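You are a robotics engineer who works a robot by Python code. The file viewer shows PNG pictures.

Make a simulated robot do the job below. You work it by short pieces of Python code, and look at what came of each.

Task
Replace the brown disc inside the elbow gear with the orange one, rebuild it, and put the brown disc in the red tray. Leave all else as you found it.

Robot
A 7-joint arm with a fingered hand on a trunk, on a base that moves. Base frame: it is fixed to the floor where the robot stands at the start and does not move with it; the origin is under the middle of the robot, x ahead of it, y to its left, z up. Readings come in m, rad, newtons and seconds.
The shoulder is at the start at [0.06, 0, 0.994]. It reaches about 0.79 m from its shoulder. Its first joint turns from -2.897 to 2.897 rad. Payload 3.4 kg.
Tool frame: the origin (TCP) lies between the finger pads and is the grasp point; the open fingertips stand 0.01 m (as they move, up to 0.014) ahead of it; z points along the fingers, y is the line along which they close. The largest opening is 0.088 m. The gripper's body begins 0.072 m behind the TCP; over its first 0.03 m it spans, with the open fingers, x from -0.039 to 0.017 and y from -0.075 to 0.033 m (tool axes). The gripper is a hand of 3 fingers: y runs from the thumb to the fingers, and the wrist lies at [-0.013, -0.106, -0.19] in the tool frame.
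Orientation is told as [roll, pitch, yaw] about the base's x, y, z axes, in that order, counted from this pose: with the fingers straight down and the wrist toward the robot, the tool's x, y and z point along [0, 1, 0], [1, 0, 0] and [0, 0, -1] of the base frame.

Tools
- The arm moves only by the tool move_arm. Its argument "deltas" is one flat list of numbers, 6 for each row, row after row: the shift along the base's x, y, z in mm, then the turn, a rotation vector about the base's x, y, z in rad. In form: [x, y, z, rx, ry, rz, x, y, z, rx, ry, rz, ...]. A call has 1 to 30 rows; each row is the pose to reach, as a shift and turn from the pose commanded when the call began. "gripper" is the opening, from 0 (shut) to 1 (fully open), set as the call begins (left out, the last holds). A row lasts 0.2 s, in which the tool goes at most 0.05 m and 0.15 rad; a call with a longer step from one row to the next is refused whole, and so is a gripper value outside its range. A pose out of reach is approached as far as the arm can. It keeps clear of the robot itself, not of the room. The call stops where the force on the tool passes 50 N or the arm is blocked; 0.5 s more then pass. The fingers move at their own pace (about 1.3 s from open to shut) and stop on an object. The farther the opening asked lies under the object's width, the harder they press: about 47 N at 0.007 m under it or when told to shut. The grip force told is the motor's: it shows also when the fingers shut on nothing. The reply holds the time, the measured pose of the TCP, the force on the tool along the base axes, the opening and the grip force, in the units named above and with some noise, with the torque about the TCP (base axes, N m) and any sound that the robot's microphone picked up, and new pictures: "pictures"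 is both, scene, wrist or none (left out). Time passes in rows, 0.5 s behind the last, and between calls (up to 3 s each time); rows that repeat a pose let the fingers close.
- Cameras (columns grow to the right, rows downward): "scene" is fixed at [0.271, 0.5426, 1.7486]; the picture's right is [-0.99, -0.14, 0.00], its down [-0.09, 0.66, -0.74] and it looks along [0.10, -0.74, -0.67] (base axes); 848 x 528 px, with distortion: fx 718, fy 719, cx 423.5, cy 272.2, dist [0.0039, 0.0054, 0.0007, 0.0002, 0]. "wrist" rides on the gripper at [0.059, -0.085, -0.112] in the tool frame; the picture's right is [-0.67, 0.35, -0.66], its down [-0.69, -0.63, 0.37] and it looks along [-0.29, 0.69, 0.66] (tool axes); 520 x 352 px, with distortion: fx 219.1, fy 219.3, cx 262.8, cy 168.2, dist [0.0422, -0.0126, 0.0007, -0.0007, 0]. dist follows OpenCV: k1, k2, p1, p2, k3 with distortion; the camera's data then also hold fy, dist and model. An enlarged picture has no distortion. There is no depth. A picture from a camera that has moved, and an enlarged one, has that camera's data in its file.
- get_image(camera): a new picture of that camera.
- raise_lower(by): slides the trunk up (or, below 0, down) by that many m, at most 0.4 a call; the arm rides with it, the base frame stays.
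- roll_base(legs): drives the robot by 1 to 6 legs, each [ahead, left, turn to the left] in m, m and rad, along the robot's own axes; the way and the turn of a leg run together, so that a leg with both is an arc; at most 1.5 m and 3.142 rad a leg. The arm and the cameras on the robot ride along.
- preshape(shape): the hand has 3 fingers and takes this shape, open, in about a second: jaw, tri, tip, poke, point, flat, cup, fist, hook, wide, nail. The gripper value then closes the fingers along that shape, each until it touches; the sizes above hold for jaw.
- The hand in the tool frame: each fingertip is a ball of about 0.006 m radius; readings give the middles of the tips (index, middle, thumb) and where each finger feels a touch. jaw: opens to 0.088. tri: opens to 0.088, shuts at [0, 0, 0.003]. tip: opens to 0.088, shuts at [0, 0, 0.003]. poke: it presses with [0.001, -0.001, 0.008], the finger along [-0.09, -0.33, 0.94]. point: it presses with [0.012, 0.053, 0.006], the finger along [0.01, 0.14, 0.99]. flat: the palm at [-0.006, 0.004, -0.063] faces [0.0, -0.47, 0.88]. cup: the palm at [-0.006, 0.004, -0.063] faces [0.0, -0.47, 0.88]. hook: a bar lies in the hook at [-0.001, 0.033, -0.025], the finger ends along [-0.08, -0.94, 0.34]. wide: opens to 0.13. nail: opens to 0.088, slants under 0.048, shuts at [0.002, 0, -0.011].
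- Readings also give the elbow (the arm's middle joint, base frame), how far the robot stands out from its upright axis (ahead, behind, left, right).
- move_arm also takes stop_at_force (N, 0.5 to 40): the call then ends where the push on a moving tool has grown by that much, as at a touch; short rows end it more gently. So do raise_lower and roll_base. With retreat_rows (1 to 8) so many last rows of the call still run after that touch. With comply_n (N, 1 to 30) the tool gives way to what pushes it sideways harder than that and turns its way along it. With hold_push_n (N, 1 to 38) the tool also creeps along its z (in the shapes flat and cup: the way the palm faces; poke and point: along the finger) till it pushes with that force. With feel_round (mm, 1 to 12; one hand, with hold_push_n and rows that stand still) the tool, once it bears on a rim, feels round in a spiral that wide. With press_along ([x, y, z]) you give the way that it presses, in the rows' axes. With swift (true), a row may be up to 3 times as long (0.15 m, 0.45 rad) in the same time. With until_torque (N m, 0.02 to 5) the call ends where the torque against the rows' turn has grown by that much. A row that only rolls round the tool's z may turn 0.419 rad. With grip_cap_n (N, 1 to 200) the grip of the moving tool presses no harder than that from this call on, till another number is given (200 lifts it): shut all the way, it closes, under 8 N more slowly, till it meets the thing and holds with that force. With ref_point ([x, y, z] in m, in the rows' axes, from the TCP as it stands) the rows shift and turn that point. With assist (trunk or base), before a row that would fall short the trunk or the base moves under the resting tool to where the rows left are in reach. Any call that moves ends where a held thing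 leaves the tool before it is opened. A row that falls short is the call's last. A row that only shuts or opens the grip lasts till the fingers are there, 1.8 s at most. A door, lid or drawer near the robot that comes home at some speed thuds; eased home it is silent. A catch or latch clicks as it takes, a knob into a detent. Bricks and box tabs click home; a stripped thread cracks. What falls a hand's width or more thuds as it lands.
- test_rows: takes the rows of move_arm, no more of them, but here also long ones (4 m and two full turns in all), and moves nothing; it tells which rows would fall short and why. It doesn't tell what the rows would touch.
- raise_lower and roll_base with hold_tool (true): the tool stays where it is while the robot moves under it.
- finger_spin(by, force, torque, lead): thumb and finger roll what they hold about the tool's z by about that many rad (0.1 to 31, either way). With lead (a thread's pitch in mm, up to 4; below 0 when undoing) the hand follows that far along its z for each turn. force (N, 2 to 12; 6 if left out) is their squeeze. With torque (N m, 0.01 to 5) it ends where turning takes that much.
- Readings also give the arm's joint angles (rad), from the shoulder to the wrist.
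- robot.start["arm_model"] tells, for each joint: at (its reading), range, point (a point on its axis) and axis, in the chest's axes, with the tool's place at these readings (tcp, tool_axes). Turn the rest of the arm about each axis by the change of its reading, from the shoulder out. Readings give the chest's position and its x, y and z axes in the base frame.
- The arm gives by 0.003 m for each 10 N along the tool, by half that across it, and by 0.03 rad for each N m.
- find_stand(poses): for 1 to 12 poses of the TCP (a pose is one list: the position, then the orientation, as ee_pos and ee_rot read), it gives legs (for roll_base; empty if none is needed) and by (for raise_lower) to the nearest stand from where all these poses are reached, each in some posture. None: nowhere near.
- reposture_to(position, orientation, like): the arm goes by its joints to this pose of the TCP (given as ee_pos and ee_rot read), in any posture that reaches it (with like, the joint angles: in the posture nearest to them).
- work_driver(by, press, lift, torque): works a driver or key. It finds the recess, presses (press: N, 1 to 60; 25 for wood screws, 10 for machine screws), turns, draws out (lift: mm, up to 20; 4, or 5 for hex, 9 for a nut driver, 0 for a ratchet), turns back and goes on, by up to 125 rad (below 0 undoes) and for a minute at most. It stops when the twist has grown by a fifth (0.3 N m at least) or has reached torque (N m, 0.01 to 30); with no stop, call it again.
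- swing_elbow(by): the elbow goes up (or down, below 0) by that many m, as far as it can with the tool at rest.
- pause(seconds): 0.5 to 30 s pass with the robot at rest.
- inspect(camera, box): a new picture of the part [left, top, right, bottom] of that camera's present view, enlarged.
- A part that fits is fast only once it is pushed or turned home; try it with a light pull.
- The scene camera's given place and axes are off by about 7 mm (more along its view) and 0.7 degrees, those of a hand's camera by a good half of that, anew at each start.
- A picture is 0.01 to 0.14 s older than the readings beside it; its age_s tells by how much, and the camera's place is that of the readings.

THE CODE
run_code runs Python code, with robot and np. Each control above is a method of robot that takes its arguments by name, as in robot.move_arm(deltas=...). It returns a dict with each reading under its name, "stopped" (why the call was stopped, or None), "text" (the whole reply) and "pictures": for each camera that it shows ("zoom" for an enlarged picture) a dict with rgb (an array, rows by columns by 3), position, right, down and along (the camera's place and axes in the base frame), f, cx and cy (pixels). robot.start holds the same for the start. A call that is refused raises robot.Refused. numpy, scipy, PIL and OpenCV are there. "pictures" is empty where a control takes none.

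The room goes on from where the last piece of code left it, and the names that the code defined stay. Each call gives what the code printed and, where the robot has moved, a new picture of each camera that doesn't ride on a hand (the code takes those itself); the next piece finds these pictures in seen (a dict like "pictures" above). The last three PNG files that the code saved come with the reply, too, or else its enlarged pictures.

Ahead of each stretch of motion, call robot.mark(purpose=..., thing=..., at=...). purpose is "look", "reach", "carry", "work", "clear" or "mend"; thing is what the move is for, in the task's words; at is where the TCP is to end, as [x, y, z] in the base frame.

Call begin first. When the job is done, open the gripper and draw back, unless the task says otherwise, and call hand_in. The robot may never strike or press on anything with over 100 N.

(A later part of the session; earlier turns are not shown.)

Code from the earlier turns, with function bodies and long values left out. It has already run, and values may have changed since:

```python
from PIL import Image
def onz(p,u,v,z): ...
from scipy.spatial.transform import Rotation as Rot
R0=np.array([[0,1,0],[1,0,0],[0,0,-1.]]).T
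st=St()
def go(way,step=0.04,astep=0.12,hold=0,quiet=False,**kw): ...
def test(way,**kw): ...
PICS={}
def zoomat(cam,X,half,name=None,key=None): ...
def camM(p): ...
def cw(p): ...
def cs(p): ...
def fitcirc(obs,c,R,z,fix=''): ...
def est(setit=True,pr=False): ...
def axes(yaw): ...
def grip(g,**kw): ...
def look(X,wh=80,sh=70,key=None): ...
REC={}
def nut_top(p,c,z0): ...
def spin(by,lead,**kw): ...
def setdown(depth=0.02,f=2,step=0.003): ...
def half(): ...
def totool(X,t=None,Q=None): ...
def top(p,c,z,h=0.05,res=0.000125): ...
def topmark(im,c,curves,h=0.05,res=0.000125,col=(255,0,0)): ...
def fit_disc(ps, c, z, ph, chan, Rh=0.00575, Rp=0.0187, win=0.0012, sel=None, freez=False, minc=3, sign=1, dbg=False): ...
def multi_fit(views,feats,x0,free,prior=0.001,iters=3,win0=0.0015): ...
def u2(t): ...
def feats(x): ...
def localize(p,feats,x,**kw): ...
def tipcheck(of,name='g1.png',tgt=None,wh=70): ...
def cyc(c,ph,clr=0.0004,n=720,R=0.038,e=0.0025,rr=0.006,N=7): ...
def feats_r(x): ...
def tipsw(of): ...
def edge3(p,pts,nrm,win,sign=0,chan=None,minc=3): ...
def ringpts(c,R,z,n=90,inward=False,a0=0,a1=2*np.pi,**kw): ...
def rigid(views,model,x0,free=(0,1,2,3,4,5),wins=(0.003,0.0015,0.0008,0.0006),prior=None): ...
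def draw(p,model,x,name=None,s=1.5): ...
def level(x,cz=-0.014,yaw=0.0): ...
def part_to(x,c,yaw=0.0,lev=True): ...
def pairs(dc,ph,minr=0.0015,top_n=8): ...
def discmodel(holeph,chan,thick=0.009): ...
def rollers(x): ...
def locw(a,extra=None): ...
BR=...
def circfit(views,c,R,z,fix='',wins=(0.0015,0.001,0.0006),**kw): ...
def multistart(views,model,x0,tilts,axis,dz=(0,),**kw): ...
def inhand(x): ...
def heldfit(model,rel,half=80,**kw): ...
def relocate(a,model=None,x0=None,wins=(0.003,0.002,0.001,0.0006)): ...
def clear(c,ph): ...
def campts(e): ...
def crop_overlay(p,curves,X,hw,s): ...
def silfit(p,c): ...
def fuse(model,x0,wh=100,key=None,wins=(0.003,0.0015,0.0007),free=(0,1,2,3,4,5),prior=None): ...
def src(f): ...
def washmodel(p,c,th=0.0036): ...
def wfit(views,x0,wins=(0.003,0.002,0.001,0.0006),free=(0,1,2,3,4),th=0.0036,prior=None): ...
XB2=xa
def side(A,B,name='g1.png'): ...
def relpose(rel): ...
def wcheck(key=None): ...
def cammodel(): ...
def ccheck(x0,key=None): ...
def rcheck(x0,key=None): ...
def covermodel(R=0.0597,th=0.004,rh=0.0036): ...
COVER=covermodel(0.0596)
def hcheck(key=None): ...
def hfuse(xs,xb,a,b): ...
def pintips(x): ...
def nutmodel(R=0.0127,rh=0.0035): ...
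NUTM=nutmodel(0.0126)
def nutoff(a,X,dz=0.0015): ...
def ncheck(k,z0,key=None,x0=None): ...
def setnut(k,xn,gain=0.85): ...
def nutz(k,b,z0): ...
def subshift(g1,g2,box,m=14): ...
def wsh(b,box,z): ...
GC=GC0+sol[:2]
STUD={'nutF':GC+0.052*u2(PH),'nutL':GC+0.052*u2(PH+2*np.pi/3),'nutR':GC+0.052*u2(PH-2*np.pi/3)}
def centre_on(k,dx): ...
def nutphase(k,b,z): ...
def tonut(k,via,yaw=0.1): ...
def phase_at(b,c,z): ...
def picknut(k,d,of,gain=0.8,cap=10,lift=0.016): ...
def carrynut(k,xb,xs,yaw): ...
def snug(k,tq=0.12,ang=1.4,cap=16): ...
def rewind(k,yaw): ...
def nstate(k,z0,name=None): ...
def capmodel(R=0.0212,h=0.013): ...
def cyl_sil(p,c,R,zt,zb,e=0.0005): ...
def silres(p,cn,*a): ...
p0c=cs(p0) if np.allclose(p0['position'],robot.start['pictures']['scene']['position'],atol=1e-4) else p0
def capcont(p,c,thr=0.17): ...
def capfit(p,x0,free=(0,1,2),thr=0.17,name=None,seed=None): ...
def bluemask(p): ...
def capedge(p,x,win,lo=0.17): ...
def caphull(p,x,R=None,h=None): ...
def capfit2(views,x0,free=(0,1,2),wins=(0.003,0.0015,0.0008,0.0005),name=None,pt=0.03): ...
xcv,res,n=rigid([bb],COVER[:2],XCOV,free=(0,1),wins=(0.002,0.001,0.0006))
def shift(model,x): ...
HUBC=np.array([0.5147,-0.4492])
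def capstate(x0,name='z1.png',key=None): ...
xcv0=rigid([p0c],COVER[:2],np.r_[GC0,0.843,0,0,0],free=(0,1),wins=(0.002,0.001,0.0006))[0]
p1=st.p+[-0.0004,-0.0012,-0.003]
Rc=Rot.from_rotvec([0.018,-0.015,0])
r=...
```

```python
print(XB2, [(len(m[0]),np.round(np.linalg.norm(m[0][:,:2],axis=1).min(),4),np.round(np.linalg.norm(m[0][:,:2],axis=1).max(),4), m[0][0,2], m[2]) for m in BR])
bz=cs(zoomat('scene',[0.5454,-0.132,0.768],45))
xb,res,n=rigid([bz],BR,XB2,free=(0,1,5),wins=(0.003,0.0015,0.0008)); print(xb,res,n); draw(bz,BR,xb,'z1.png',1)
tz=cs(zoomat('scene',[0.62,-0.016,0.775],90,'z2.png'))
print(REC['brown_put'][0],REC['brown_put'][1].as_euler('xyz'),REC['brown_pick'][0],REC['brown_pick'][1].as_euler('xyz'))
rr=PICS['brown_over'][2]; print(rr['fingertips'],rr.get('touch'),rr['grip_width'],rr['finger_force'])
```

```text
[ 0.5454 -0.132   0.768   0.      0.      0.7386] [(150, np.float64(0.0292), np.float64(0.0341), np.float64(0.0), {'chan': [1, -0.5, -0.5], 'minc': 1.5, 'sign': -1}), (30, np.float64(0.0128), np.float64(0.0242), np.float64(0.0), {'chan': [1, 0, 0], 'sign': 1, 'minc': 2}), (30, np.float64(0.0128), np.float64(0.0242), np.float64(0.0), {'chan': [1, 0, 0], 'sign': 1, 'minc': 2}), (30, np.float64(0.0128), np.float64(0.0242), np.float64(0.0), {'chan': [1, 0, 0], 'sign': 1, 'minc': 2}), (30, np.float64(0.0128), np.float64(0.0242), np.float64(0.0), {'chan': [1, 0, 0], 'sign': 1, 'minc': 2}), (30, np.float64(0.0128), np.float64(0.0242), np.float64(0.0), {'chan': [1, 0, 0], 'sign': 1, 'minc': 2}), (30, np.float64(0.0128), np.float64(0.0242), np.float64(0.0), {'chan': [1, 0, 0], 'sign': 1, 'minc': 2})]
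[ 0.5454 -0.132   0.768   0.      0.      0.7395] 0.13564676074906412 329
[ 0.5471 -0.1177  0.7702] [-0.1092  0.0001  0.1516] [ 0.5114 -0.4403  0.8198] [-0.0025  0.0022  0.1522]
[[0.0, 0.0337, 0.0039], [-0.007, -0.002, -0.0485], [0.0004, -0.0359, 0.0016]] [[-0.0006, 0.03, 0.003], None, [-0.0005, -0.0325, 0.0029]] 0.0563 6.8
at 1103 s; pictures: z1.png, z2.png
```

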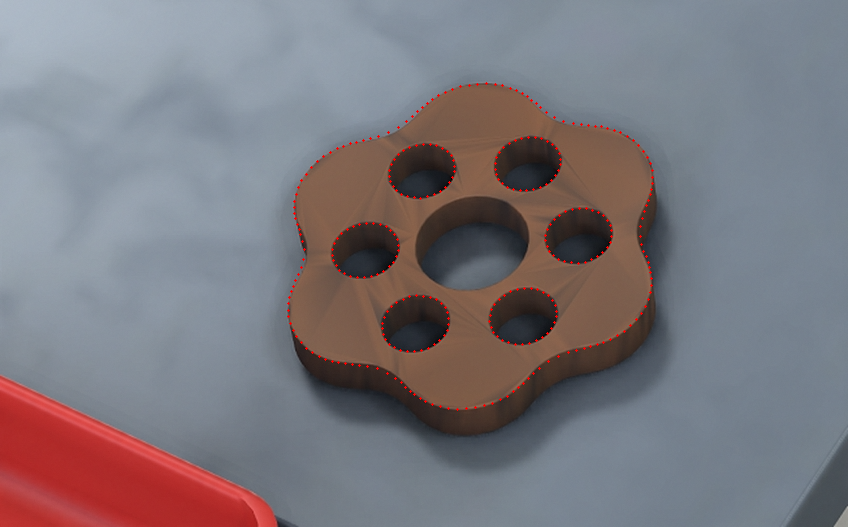

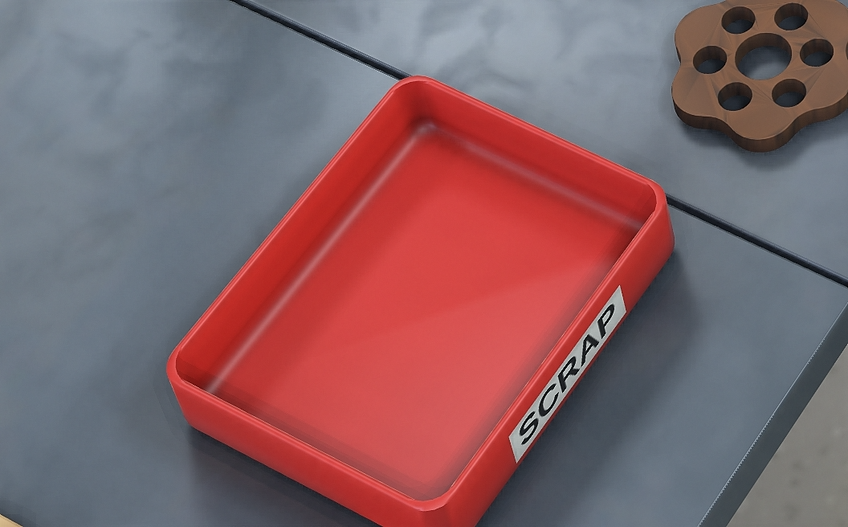

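```python
for top_,bot_ in (((168,365),(190,426)),((666,198),(676,246))):
    B=onz(tz,*bot_,0.760); zs=np.linspace(0.76,0.82,61); d=[np.linalg.norm(onz(tz,*top_,z)[:2]-B[:2]) for z in zs]; print(B,zs[np.argmin(d)],min(d))
C=np.array([onz(tz,*c,0.787) for c in [(410,68),(672,187),(437,523),(160,370)]]); print(C,C.mean(0),np.linalg.norm(C-np.roll(C,1,0),axis=1), np.arctan2(*(C[0]-C[1])[1::-1]))
TRAY=C.mean(0)[:2]
BC=xb[:2]
for yw in (0.215,0.215-np.pi/3):
    print('yaw',yw)
    test([(np.r_[HUBC,0.90],[0,0,-0.8]),(np.array([0.50,-0.30,0.89]),[0,0,(yw-0.8)/2]),(np.r_[BC,0.82],[0,0,yw]),(np.r_[BC,0.771],[0,0,yw]),(np.r_[BC,0.82],[0,0,yw]),(np.r_[TRAY,0.82],[0,0,yw]),(np.r_[TRAY,0.773],[0,0,yw])])
```

```text
[0.6947 0.026  0.76  ] 0.7959999999999999 0.0009435839525947098
[ 0.5578 -0.059   0.76  ] 0.788 0.00018147268468157008
[[ 0.6581 -0.0981  0.787 ]
 [ 0.5571 -0.0642  0.787 ]
 [ 0.5967  0.0609  0.787 ]
 [ 0.6997  0.0227  0.787 ]] [ 0.6279 -0.0197  0.787 ] [0.1278 0.1065 0.1312 0.1099] -0.3240393118573235
yaw 0.215
every row is in reach
fingertips at the last pose, as now bent (base frame): [[0.649, -0.01, 0.771], [0.653, -0.025, 0.771], [0.603, -0.023, 0.772]]
yaw -0.8321975511965977
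every row is in reach
fingertips at the last pose, as now bent (base frame): [[0.647, -0.034, 0.771], [0.637, -0.045, 0.771], [0.613, 0.0, 0.772]]
at 1103 s; pictures: scene
```

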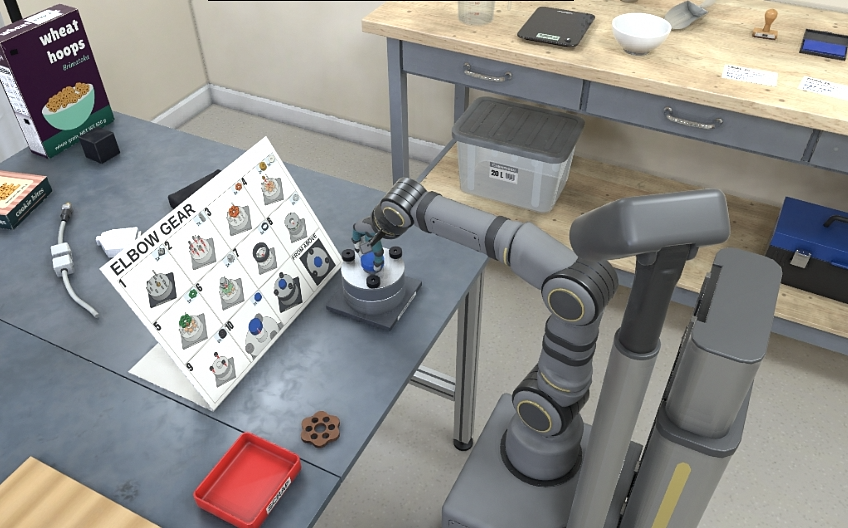

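```python
for k in ('W_or0','or0','or1','or_back','or_over','brown_pre','brown_at','brown_grip','brown_up','brown_free','green2_pre','green2_grip','green2_up','ring2_pre','ring2_grip','hub2_pre'):
    v=PICS[k]; rr=v[-1] if isinstance(v,tuple) else None
    if rr and 'ee_pos' in rr: print(k,rr['shape'],rr['ee_pos'],rr['ee_rot'],rr['grip_width'],rr['finger_force'],rr['fingertips'],rr.get('touch'))
test([(np.r_[HUBC,0.90],[0,0,-0.8]),(np.array([0.50,-0.30,0.89]),[0,0,-0.3]),(np.r_[BC,0.82],[0,0,0.215]),(np.r_[BC,0.771],[0,0,0.215]),(np.r_[BC,0.82],[0,0,0.215]),(np.r_[TRAY,0.82],[0,0,0.68]),(np.r_[TRAY,0.773],[0,0,0.68]),(np.r_[TRAY,0.85],[0,0,0.68]),(np.array([0.52,-0.10,0.92]),[0,0,0.3])])
```

```text
W_or0 tip [0.766, 0.461, 0.8781] [-0.005, 0.002, -0.01] 0.0707 0.0 [[0.0011, 0.0422, 0.0033], [-0.0073, -0.0026, -0.0402], [-0.0001, -0.0426, 0.0025]] None
or_back tip [0.5047, -0.4373, 0.8939] [0.003, 0.002, 0.163] 0.0574 7.0 [[-0.0001, 0.0337, 0.0033], [-0.0071, -0.0032, -0.0495], [-0.0005, -0.0346, 0.0028]] [[0.0013, 0.0309, 0.0024], None, [0.0005, -0.0309, 0.0018]]
or_over tip [0.5135, -0.4427, 0.8433] [-0.047, 0.002, 0.19] 0.0572 7.4 [[-0.0001, 0.0337, 0.0033], [-0.0071, -0.0032, -0.0495], [-0.0005, -0.0346, 0.0028]] [[0.0008, 0.0303, 0.0031], None, [0.0011, -0.03, 0.0019]]
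brown_pre tip [0.5132, -0.4396, 0.8457] [-0.001, 0.002, 0.153] 0.0735 0.0 [[0.0001, 0.0416, 0.003], [-0.0066, -0.0041, -0.0395], [0.0001, -0.0425, 0.0026]] None
brown_at tip [0.5129, -0.4412, 0.8211] [-0.003, 0.001, 0.152] 0.0735 0.0 [[0.0001, 0.0416, 0.003], [-0.0081, -0.0033, -0.0406], [0.0001, -0.0425, 0.0026]] [None, [-0.0093, 0.0025, -0.0196], None]
brown_grip tip [0.5134, -0.4403, 0.819] [-0.001, 0.001, 0.152] 0.0574 5.7 [[0.0003, 0.034, 0.0028], [-0.0067, -0.0026, -0.0469], [0.0006, -0.037, 0.0017]] [[0.001, 0.0311, 0.0034], None, [-0.0012, -0.0316, 0.002]]
brown_up tip [0.5125, -0.442, 0.8295] [-0.002, 0.001, 0.153] 0.057 5.0 [[0.0002, 0.0346, 0.0036], [-0.0067, -0.0016, -0.0465], [0.0003, -0.0357, 0.0018]] [[0.0004, 0.031, 0.0025], None, [0.0005, -0.0318, 0.002]]
brown_free tip [0.5675, -0.1104, 0.8788] [-0.006, 0.004, -0.003] 0.0707 0.1 [[0.0011, 0.0422, 0.0033], [-0.0073, -0.0026, -0.0402], [-0.0001, -0.0426, 0.0025]] None
green2_pre tip [0.6397, -0.184, 0.7886] [-0.001, -0.001, 0.127] 0.0749 0.1 [[0.0003, 0.0438, 0.0032], [-0.0061, -0.0032, -0.04], [0.0002, -0.0454, 0.0021]] None
green2_grip tip [0.639, -0.1858, 0.7698] [-0.001, -0.001, 0.128] 0.0644 6.0 [[-0.0001, 0.0364, 0.0031], [-0.007, -0.0022, -0.045], [-0.0008, -0.0393, 0.0028]] [[0.0003, 0.0329, 0.0023], None, [-0.0011, -0.0348, 0.0031]]
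green2_up tip [0.6354, -0.1905, 0.8066] [-0.001, -0.001, 0.127] 0.0645 5.9 [[-0.0001, 0.0364, 0.0031], [-0.0067, -0.0007, -0.049], [-0.0008, -0.0393, 0.0028]] [[-0.0002, 0.0326, 0.003], None, [-0.0012, -0.035, 0.0026]]
ring2_pre tri [0.6106, -0.3406, 0.8062] [-0.002, 0.349, -0.785] 0.0234 0.0 [[0.0083, 0.0182, 0.0031], [-0.0073, 0.0175, 0.0031], [0.0003, -0.0193, 0.0026]] None
ring2_grip tri [0.6121, -0.3383, 0.779] [-0.004, 0.346, -0.774] 0.0106 15.7 [[0.0075, 0.0093, 0.0032], [-0.0079, 0.0119, 0.003], [-0.0009, -0.0109, 0.0021]] [[0.0057, 0.0081, 0.0037], [-0.0055, 0.0086, 0.0081], [0.0006, -0.0087, -0.0009]]
hub2_pre tri [0.5089, -0.6545, 0.8279] [0.006, -0.003, -0.818] 0.0489 0.0 [[0.0067, 0.0314, 0.0034], [-0.0072, 0.0312, 0.0037], [-0.0002, -0.0319, 0.0024]] None
every row is in reach
fingertips at the last pose, as now bent (base frame): [[0.54, -0.089, 0.918], [0.546, -0.103, 0.918], [0.496, -0.106, 0.919]]
at 1103 s; pictures: scene
```

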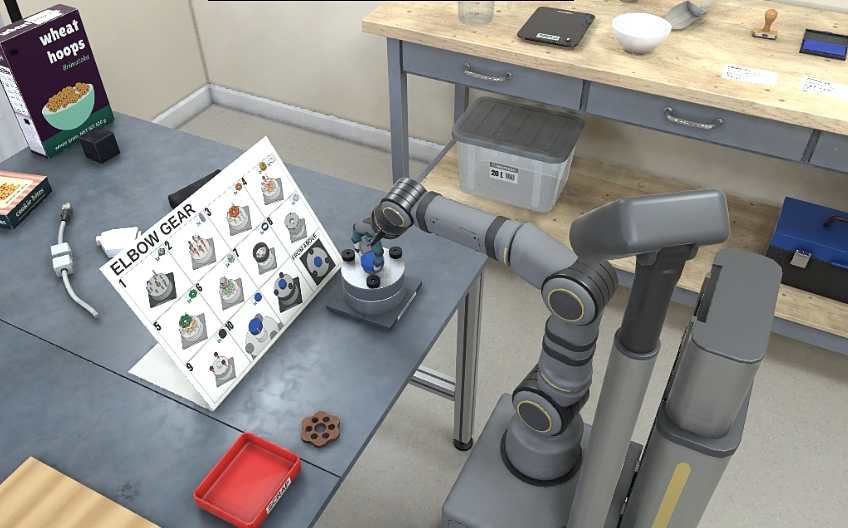

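```python
robot.mark(purpose='clear',thing='blue cap',at=[0.512,-0.39,0.905])
r=go([(st.p+[-0.001,-0.0005,-0.001],None)],gripper=0.62,quiet=True); print(r['force'],r.get('touch'),r['fingertips'])
assert r.get('touch') is None and r['grip_width']>0.05
r=go([(st.p+[0,0,0.024],None,0.012),(np.array([0.513,-0.42,0.905]),[0,0,-0.72],0.03),(np.array([0.512,-0.30,0.895]),[0,0,-0.3],0.04)])
bf=cs(zoomat('scene',[*GC,0.835],70,'z1.png'))
print('cover',rigid([bf],COVER[:2],xcv,free=(0,1),wins=(0.002,0.001,0.0006)))
print('cap',capfit2([bf],[0.5147,-0.4493,0.865,0,0],free=(0,2,3,4)))
for k in STUD:
    bb=cs(zoomat('scene',[*STUD[k],0.857],30)); print(k,nutz(k,bb,0.8587),nutphase(k,bb,0.8587),'start',rigid([p0c],NUTM,np.r_[np.array(STUD[k])-xcv[:2]+xcv0[:2],0.8587,0,0,0],free=(2,),wins=(0.002,0.001,0.0007))[0][2])
Image.fromarray(np.hstack([p0c['rgb'],bf['rgb']])).save('cmp.png')
```

```text
[0.3, -0.6, -0.3] [[0.0034, 0.021, 0.0043], None, None] [[0.0056, 0.0256, 0.0039], [-0.0103, 0.0269, 0.0043], [0.0019, -0.028, 0.0033]]
Traceback (most recent call last):
  File "code224", line 3, in <module>
    assert r.get('touch') is None and r['grip_width']>0.05
           ^^^^^^^^^^^^^^^^^^^^^^^^^^^^^^^^^^^^^^^^^^^^^^^
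AssertionError
at 1104 s; pictures: scene
```

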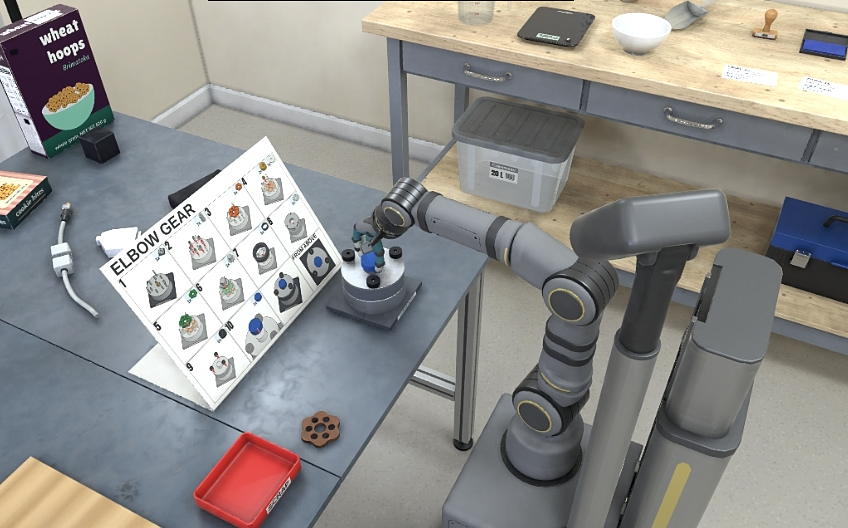

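```python
print(st.r['grip_width'],st.r['finger_force'])
a,b=look(np.r_[HUBC,0.862],110,50)
```

```text
0.0395 0.1
at 1104 s; pictures: look.png
```

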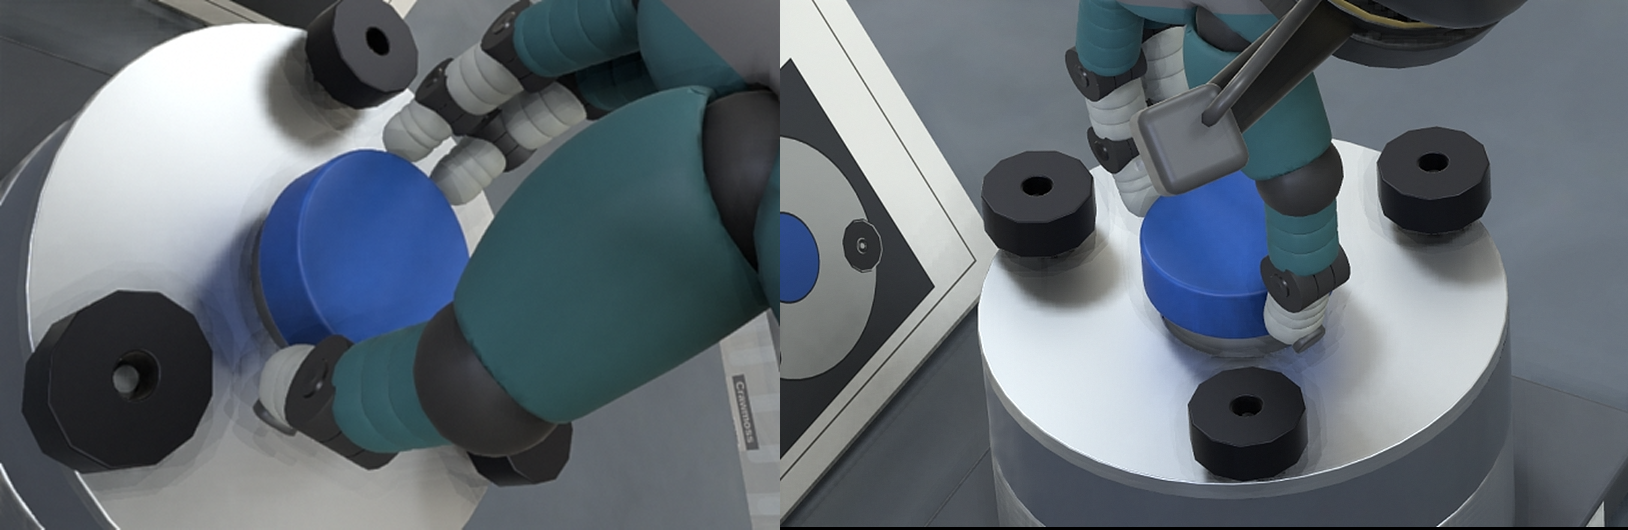

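```python
r=go([(st.p+[0,0,0.003],None,0.003),(st.p+[0,0,0.024],None,0.011),(np.array([0.513,-0.42,0.905]),[0,0,-0.72],0.03),(np.array([0.512,-0.30,0.895]),[0,0,-0.3],0.04)])
bf=cs(zoomat('scene',[*GC,0.835],70))
print('cover',rigid([bf],COVER[:2],xcv,free=(0,1),wins=(0.002,0.001,0.0006)))
try: print('cap',capfit2([bf],[0.5147,-0.4493,0.865,0,0],free=(0,2,3,4)))
except Exception as e: print(e)
Image.fromarray(np.hstack([p0c['rgb'],bf['rgb']])).save('cmp.png')
```

```text
t 1106.3 pos [0.5093, -0.3007, 0.8968] rot [0.0, -0.002, -0.301] F [0.4, -0.4, -0.6] T [0.02, 0.04, -0.01] w 0.0553 ff 0.1 stop None
   > joints allow a turn about the tool's z of: [1.745, -1.92]
cover (array([ 0.5151, -0.4495,  0.843 ,  0.    ,  0.    , -0.0016]), 0.08381358611908585, 40)
cap (array([ 0.5147, -0.4493,  0.865 ,  0.    ,  0.    ,  0.0217,  0.0138]), 0.0, [0])
at 1106 s; pictures: scene, cmp.png
```

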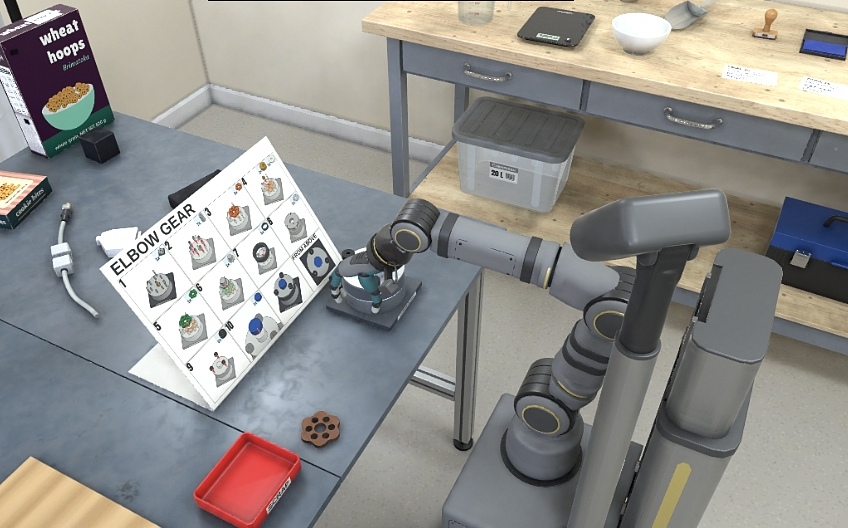

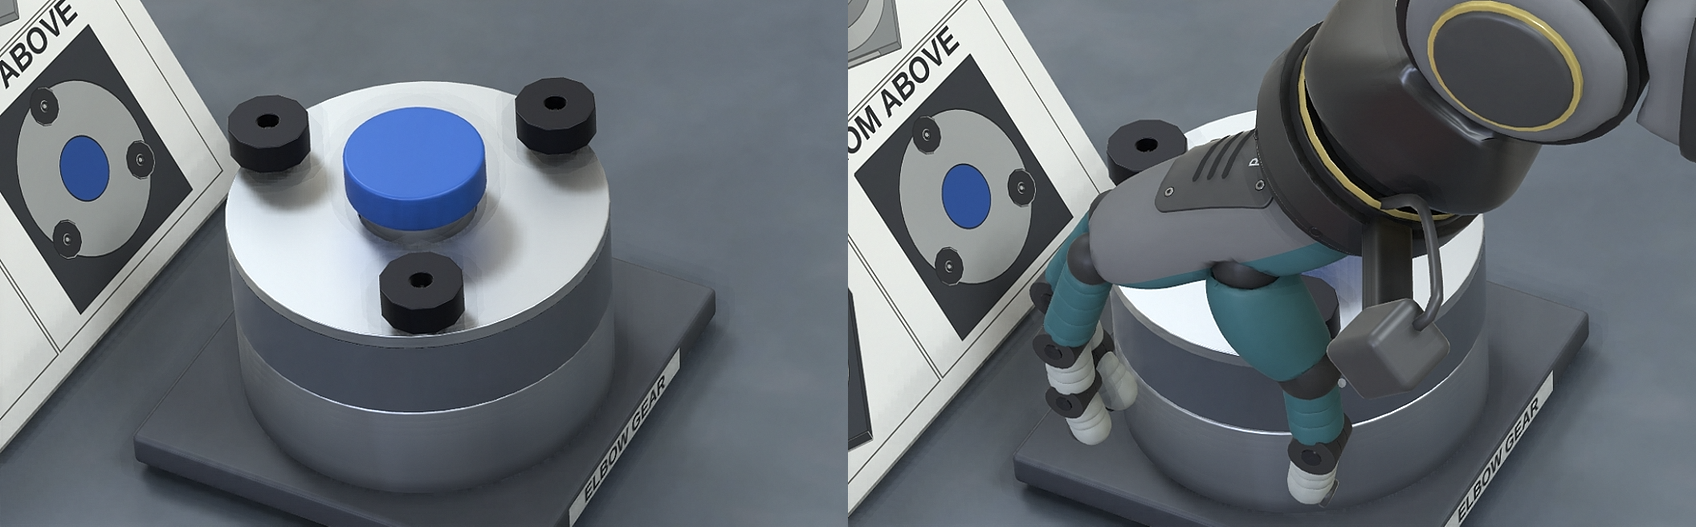

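```python
robot.mark(purpose='reach',thing='brown disc',at=[*BC,0.770])
r=robot.preshape(shape='tip'); st.r=r
YB=0.7395-np.pi/6
r=go([(np.array([0.535,-0.175,0.85]),[0,0,0.12],0.04),(np.r_[BC,0.812],[0,0,YB],0.03),(np.r_[BC,0.792],[0,0,YB],0.02)],gripper=0.84); print(r['fingertips'])
t,Q=est(False,True)
a,b=look(np.r_[BC,0.77],110,70,'brown2_pre')
xw,res,n=rigid([a],BR,xb+[0,0,0.0015,0,0,0],free=(0,1,2),wins=(0.004,0.002,0.001,0.0007),prior=[0.003]*3+[1]*3); print(xw,res,n,'disc-TCP tool',np.round((Q.as_matrix()@R0).T@(xw[:3]-t)*1000,1)); draw(a,BR,xw,'z1.png',1.5)
bf=cs(zoomat('scene',[*GC,0.835],70))
print('cover',rigid([bf],COVER[:2],xcv,free=(0,1),wins=(0.002,0.001,0.0006)))
print('cap',capfit2([bf],[0.5147,-0.4493,0.865,0,0],free=(0,2,3,4)))
Image.fromarray(np.hstack([p0c['rgb'],bf['rgb']])).save('cmp.png')
```

```text
t 1110.0 pos [0.5445, -0.1336, 0.7934] rot [-0.008, 0.004, 0.219] F [0.5, 0.5, 0.2] T [0.02, 0.02, -0.02] w 0.0753 ff 0.0 stop None
   > joints allow a turn about the tool's z of: [2.269, -2.443]
[[-0.0007, 0.0425, 0.0041], [-0.0078, -0.0022, -0.0398], [-0.0006, -0.0439, 0.0031]]
  est [ 0.5447 -0.1337  0.7932] [-0.0087  0.0019  0.218 ] cmd-est [ 0.6343  1.6996 -1.1551] read-est [-0.2496  0.1172  0.2449]
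[ 0.5458 -0.1324  0.7689  0.      0.      0.7395] 0.08891090577737432 292 disc-TCP tool [ 1.2  1.4 24.2]
cover (array([ 0.515 , -0.4495,  0.843 ,  0.    ,  0.    , -0.0016]), 0.08922813756762071, 81)
cap (array([ 0.5152, -0.4493,  0.865 ,  0.0004, -0.0019,  0.0217,  0.0138]), 0.036, [200])
at 1110 s; pictures: scene, look.png, z1.png, cmp.png
```

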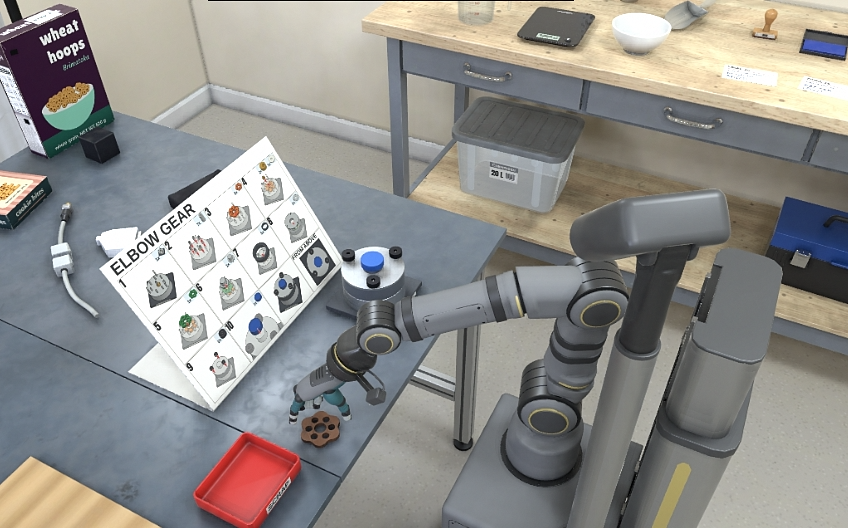

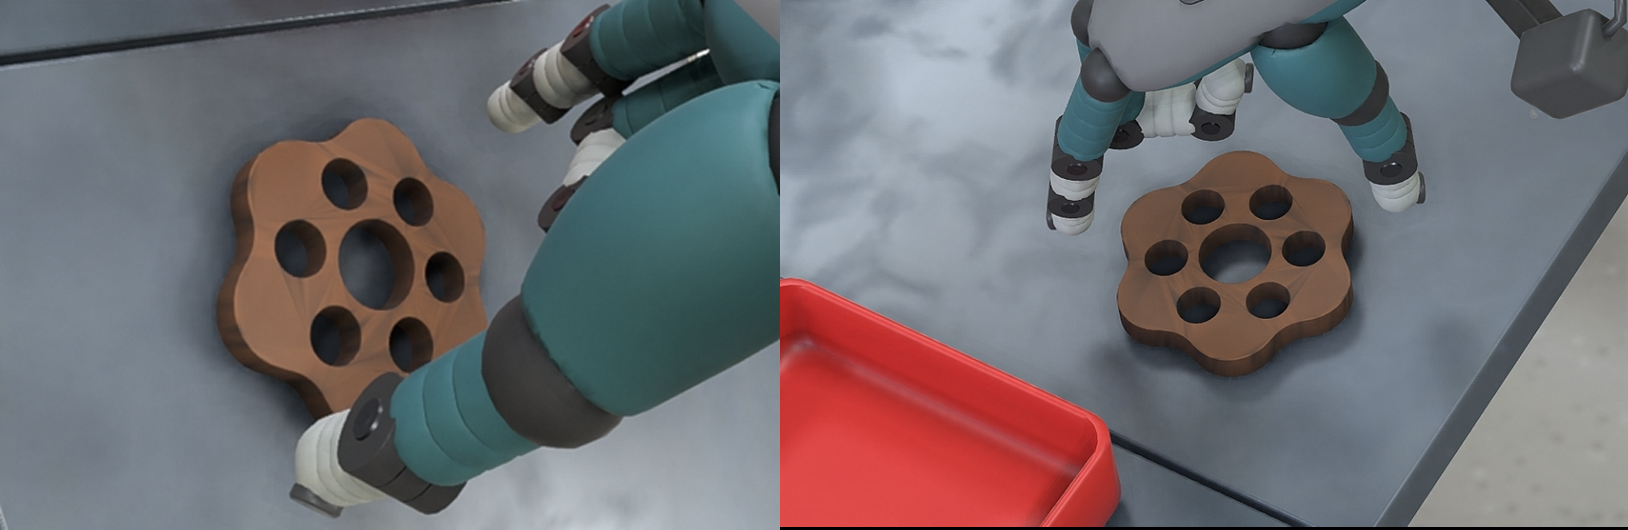

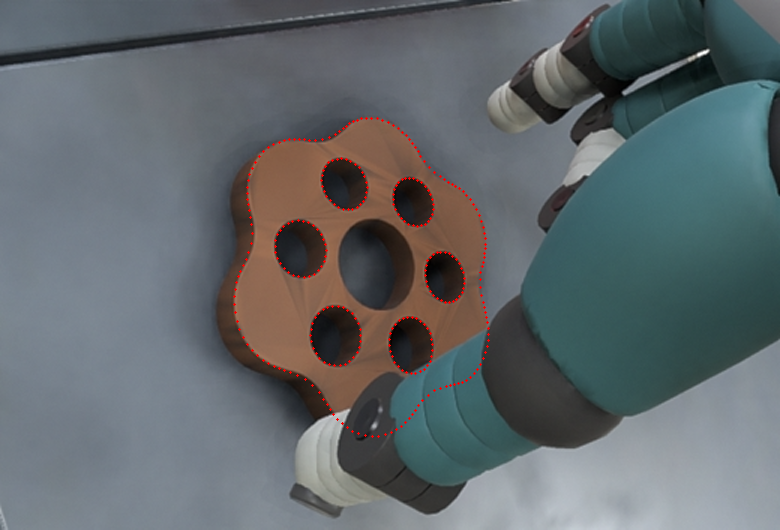

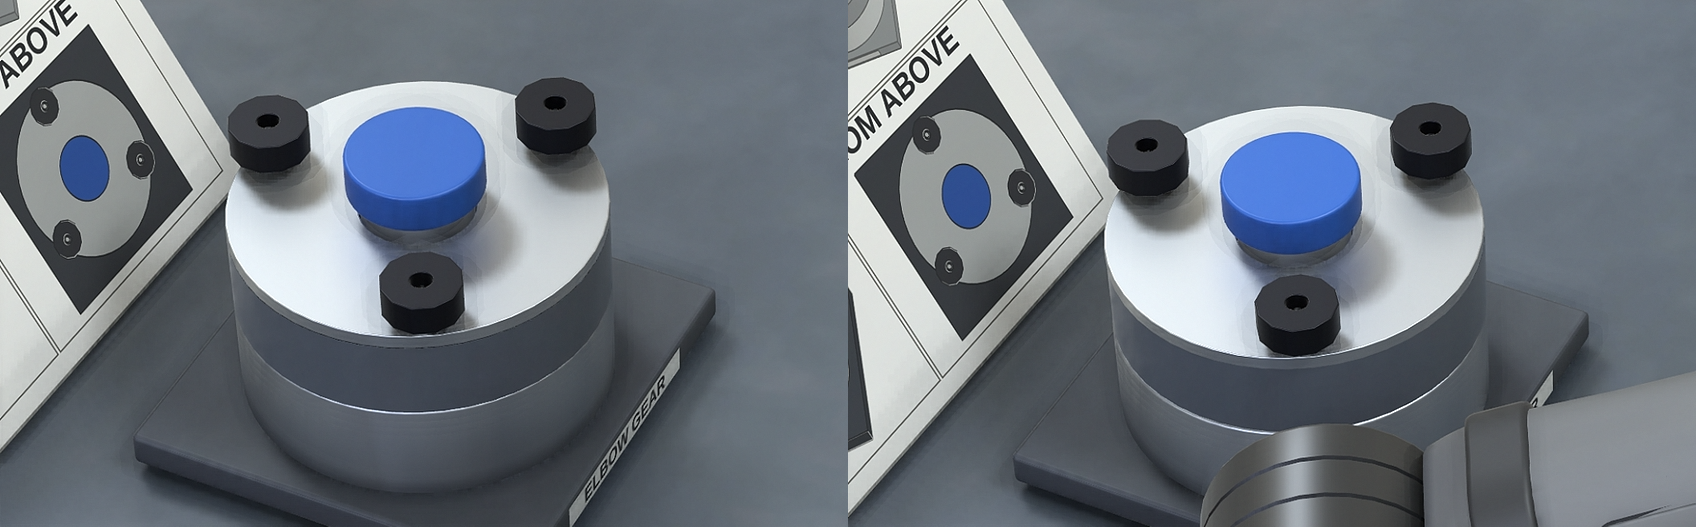

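```python
half()
d=xw[:2]-t[:2]
tg=np.r_[st.p[:2]+0.8*d,0.7695]
r=go([(np.r_[tg[:2],0.778],[0,0,YB],0.008),(tg,[0,0,YB],0.003)],stop_at_force=2.5); print(r['fingertips'],r.get('touch'))
t,Q=est(False,True)
a,b=look(np.r_[BC,0.768],110,60,'brown2_at')
xw,res,n=rigid([a],BR,xw,free=(0,1,2),wins=(0.003,0.002,0.001,0.0007),prior=[0.003]*3+[1]*3); print(xw,res,n,'disc-TCP tool',np.round((Q.as_matrix()@R0).T@(xw[:3]-t)*1000,1))
```

```text
est [ 0.5447 -0.1337  0.7932] [-0.0087  0.0019  0.218 ] cmd-est [ 0.6343  1.6996 -1.1551] read-est [-0.2496  0.1172  0.2449]
t 1111.6 pos [0.5468, -0.1332, 0.7711] rot [0.001, 0.004, 0.218] F [-0.9, -1.1, 0.3] T [0.02, 0.03, 0.03] w 0.0753 ff 0.1 stop None
   > joints allow a turn about the tool's z of: [2.443, -2.618]
[[-0.0007, 0.0425, 0.0041], [-0.0078, -0.0022, -0.0398], [-0.0006, -0.0439, 0.0031]] None
  est [ 0.546  -0.1324  0.7712] [-0.0006  0.0026  0.2184] cmd-est [-0.08    0.5735 -1.7153] read-est [ 0.8072 -0.7843 -0.1153]
[ 0.5453 -0.1325  0.7693  0.      0.      0.7395] 0.07625726778135583 244 disc-TCP tool [ 0.1 -0.7  1.9]
at 1112 s; pictures: scene, look.png
```

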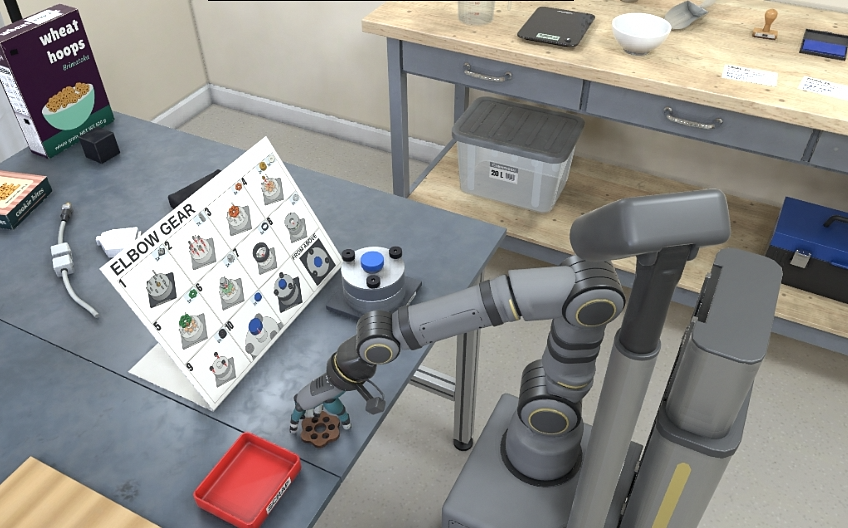

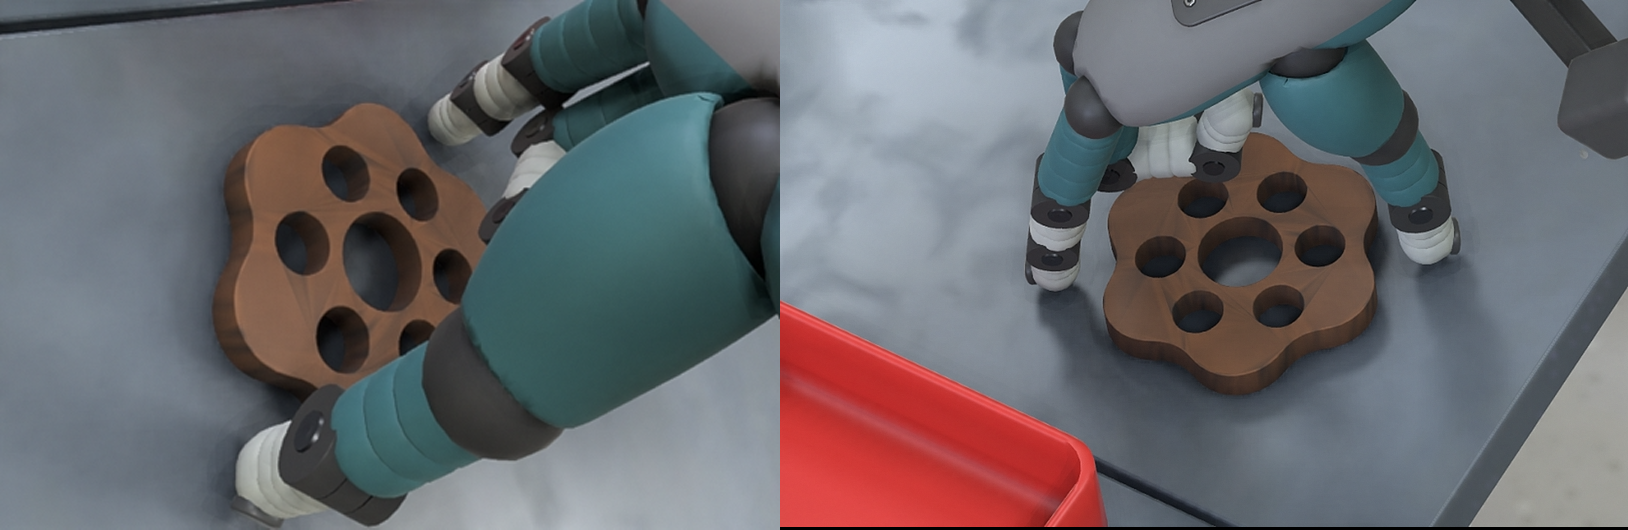

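```python
r=go([(st.p+[0,0,-0.0018],None,0.001)],stop_at_force=2); print(r.get('touch'))
r=go([(st.p,None)],gripper=0.0,grip_cap_n=7,hold=2); print(r['fingertips'])
t,Q=est(False,True)
a,b=look(np.r_[BC,0.768],110,60,'brown2_grip')
xw,res,n=rigid([a],BR,xw,free=(0,1,2,3,4,5),wins=(0.003,0.002,0.001,0.0007),prior=[0.003]*3+[0.05]*3); print(xw,res,n,'disc-TCP tool',np.round((Q.as_matrix()@R0).T@(xw[:3]-t)*1000,1))
```

```text
t 1112.4 pos [0.5443, -0.1312, 0.7676] rot [0.001, 0.002, 0.218] F [0.2, -0.7, 0.8] T [0.02, -0.02, -0.01] w 0.0754 ff 0.0 stop None
   > touch: [[0.0, 0.0432, 0.0092], -, -]
   > joints allow a turn about the tool's z of: [2.443, -2.618]
[[0.0, 0.0432, 0.0092], None, None]
t 1113.6 pos [0.5444, -0.1312, 0.768] rot [0.0, 0.001, 0.218] F [-0.2, -0.6, 1.8] T [0.04, -0.05, 0.03] w 0.057 ff 3.7 stop None
   > mean force: [0.68, 0.14, 1.43]
   > touch: [[0.0015, 0.0345, 0.0071], -, [0.0, -0.0298, 0.0037]]
   > joints allow a turn about the tool's z of: [2.443, -2.618]
[[0.0, 0.0354, 0.003], [-0.0078, -0.0022, -0.0398], [0.0001, -0.034, 0.0037]]
  est [ 0.5459 -0.1319  0.7703] [ 0.0001 -0.001   0.2173] cmd-est [-0.0118  0.0149 -2.578 ] read-est [-1.5245  0.6571 -2.278 ]
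[ 0.5465 -0.1322  0.77   -0.004  -0.0006  0.7333] 0.07795473227133892 240 disc-TCP tool [-0.5  0.5  0.3]
at 1114 s; pictures: scene, look.png
```

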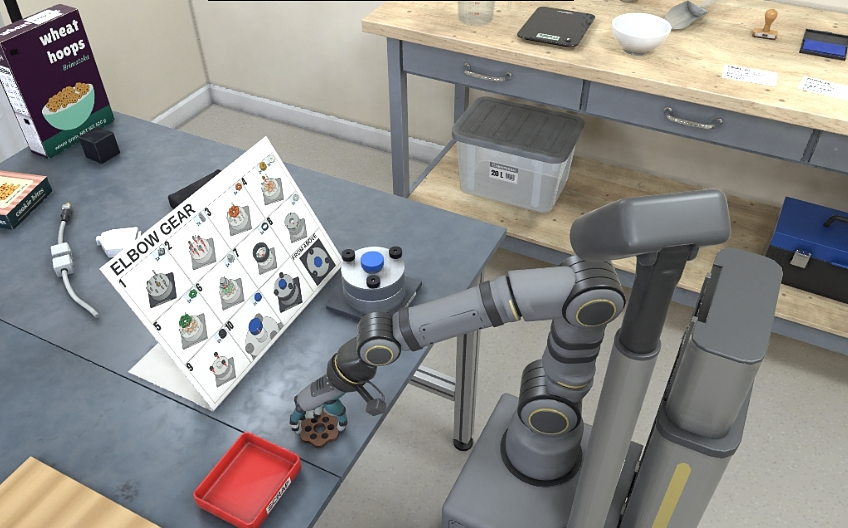

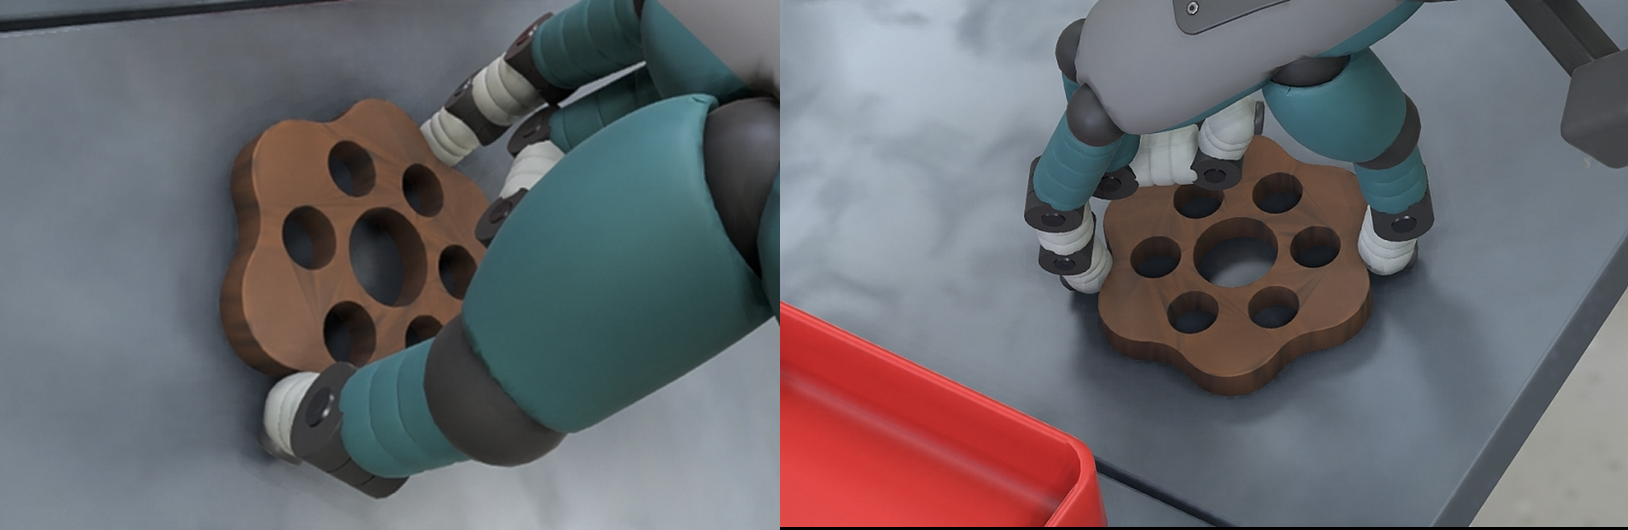

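```python
TRAY=np.array([0.6265,-0.0175])
robot.mark(purpose='carry',thing='brown disc',at=[*TRAY,0.773])
p1=st.p.copy()
r=go([(p1+[0,0,0.004],None,0.002),(p1+[0,0,0.02],None,0.008),(np.array([0.555,-0.118,0.818]),[0,0,0.28],0.02),(np.array([0.60,-0.055,0.824]),[0,0,0.53],0.03),(np.r_[TRAY,0.812],[0,0,0.68],0.02)]); print(r['fingertips'])
t,Q=est(False,True)
a,b=look(np.r_[TRAY,0.80],170,95,'brown2_over')
x0=np.r_[t-[0,0,0.0005],0,0,0.7333+0.68-0.217]
xw,res,n=rigid([a],BR,x0,free=(0,1,2,3,4,5),wins=(0.004,0.003,0.002,0.001,0.0007),prior=[0.003]*3+[0.1]*3); print(xw,res,n,'disc-TCP tool',np.round((Q.as_matrix()@R0).T@(xw[:3]-t)*1000,1)); draw(a,BR,xw,'z1.png',1.5);
```

```text
t 1116.6 pos [0.6278, -0.0167, 0.8121] rot [-0.002, 0.004, 0.68] F [0.8, 0.5, -0.1] T [0.02, -0.02, 0.0] w 0.0523 ff 6.9 stop None
   > touch: [[-0.0001, 0.029, 0.0031], -, [0.0008, -0.029, 0.0019]]
   > joints allow a turn about the tool's z of: [1.92, -1.222]
[[0.0002, 0.033, 0.0025], [-0.0083, -0.0018, -0.0504], [-0.0002, -0.0328, 0.0025]]
  est [ 0.6268 -0.0163  0.8125] [0.0014 0.0016 0.6797] cmd-est [-0.2568 -1.2491 -0.4819] read-est [ 1.0432 -0.4491 -0.3819]
[ 0.6264 -0.0163  0.8125  0.0008  0.0123  1.203 ] 0.05386881272013977 142 disc-TCP tool [ 0.2 -0.3 -0.1]
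at 1117 s; pictures: scene, look.png, z1.png
```

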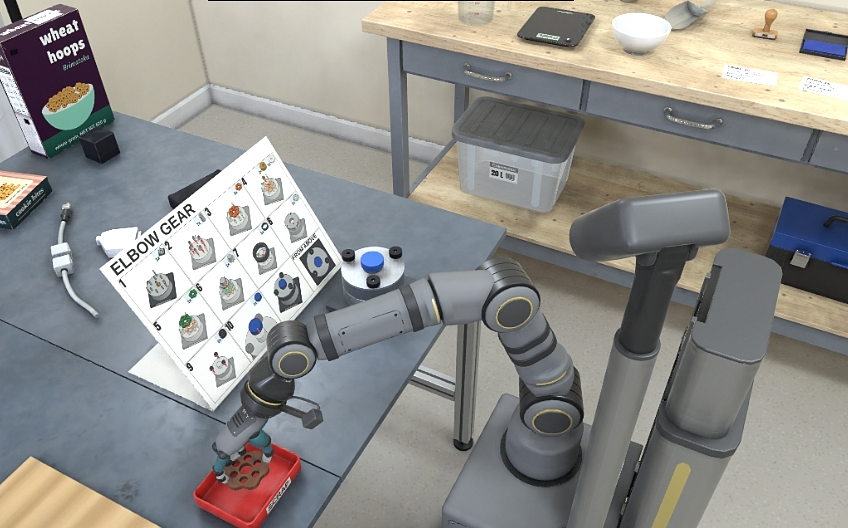

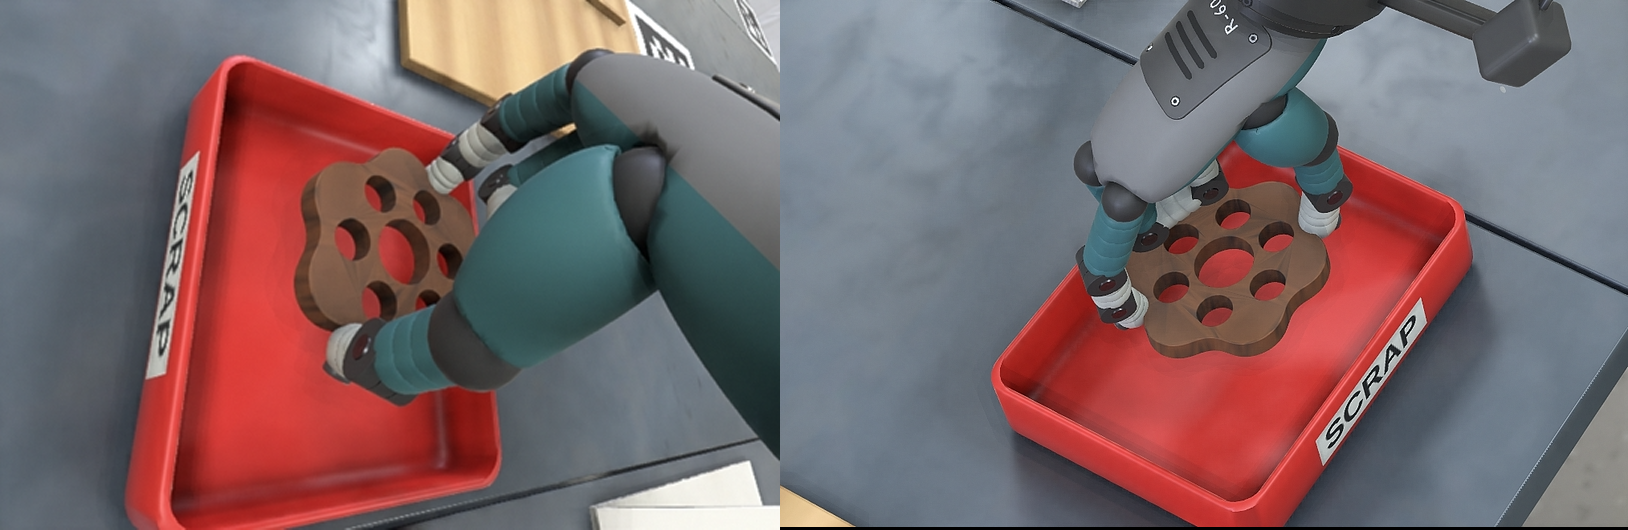

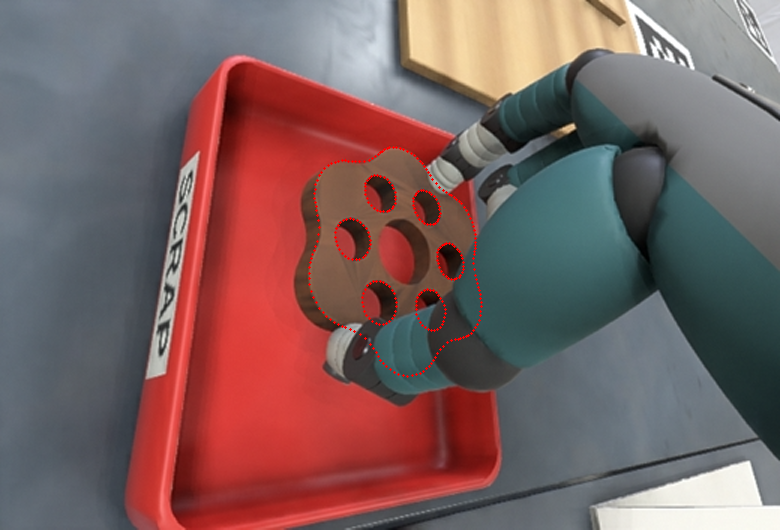

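```python
Cw=np.array([onz(a,u/1.5,v/1.5,0.790) for u,v in [(228,50),(502,484),(162,536)]]); print(Cw,(Cw[0]+Cw[1])/2)
Cs=np.array([onz(tz,*c,0.789) for c in [(410,68),(672,187),(437,523),(160,370)]]); print(Cs,Cs.mean(0))
cen=((Cw[0]+Cw[1])/2)[:2]
assert np.linalg.norm(cen-TRAY)<0.006
tg=(cen+TRAY)/2
r=go([(np.r_[tg,0.786],None,0.013)],quiet=True); print(r['force'],r.get('touch'))
r=go([(np.r_[tg,0.768],None,0.003)],stop_at_force=2); print(r['fingertips'])
t,Q=est(False,True)
a,b=look(np.r_[TRAY,0.775],170,95,'brown2_down')
```

```text
[[ 0.5993  0.0606  0.79  ]
 [ 0.6581 -0.0973  0.79  ]
 [ 0.5581 -0.0593  0.79  ]] [ 0.6287 -0.0184  0.79  ]
[[ 0.6573 -0.0968  0.789 ]
 [ 0.5565 -0.0629  0.789 ]
 [ 0.596   0.0619  0.789 ]
 [ 0.6989  0.0238  0.789 ]] [ 0.6272 -0.0185  0.789 ]
[0.0, 0.8, -0.2] [[0.0001, 0.0287, 0.0032], None, [0.0004, -0.0292, 0.0019]]
t 1119.4 pos [0.6272, -0.0164, 0.7745] rot [-0.002, 0.002, 0.68] F [-0.3, -0.1, 0.2] T [-0.04, -0.03, 0.01] w 0.0528 ff 7.1 stop stopped in row 6: the force on the tool changed by as much as was asked; the commanded pose now lies on the row's line, as far along as the tool got
   > touch: [[-0.0007, 0.0292, 0.0025], -, [-0.0002, -0.0288, 0.0031]]
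   > joints allow a turn about the tool's z of: [2.094, -1.396]
   > stopped in row 6: the force on the tool changed by as much as was asked; the commanded pose now lies on the row's line, as far along as the tool got
[[0.0002, 0.033, 0.0025], [-0.0083, -0.0018, -0.0504], [0.0002, -0.0331, 0.0037]]
  est [ 0.6276 -0.0163  0.7748] [ 0.0024 -0.0009  0.68  ] cmd-est [-0.405  -0.1434 -0.3382] read-est [-0.405  -0.1434 -0.3382]
at 1119 s; pictures: scene, look.png
```

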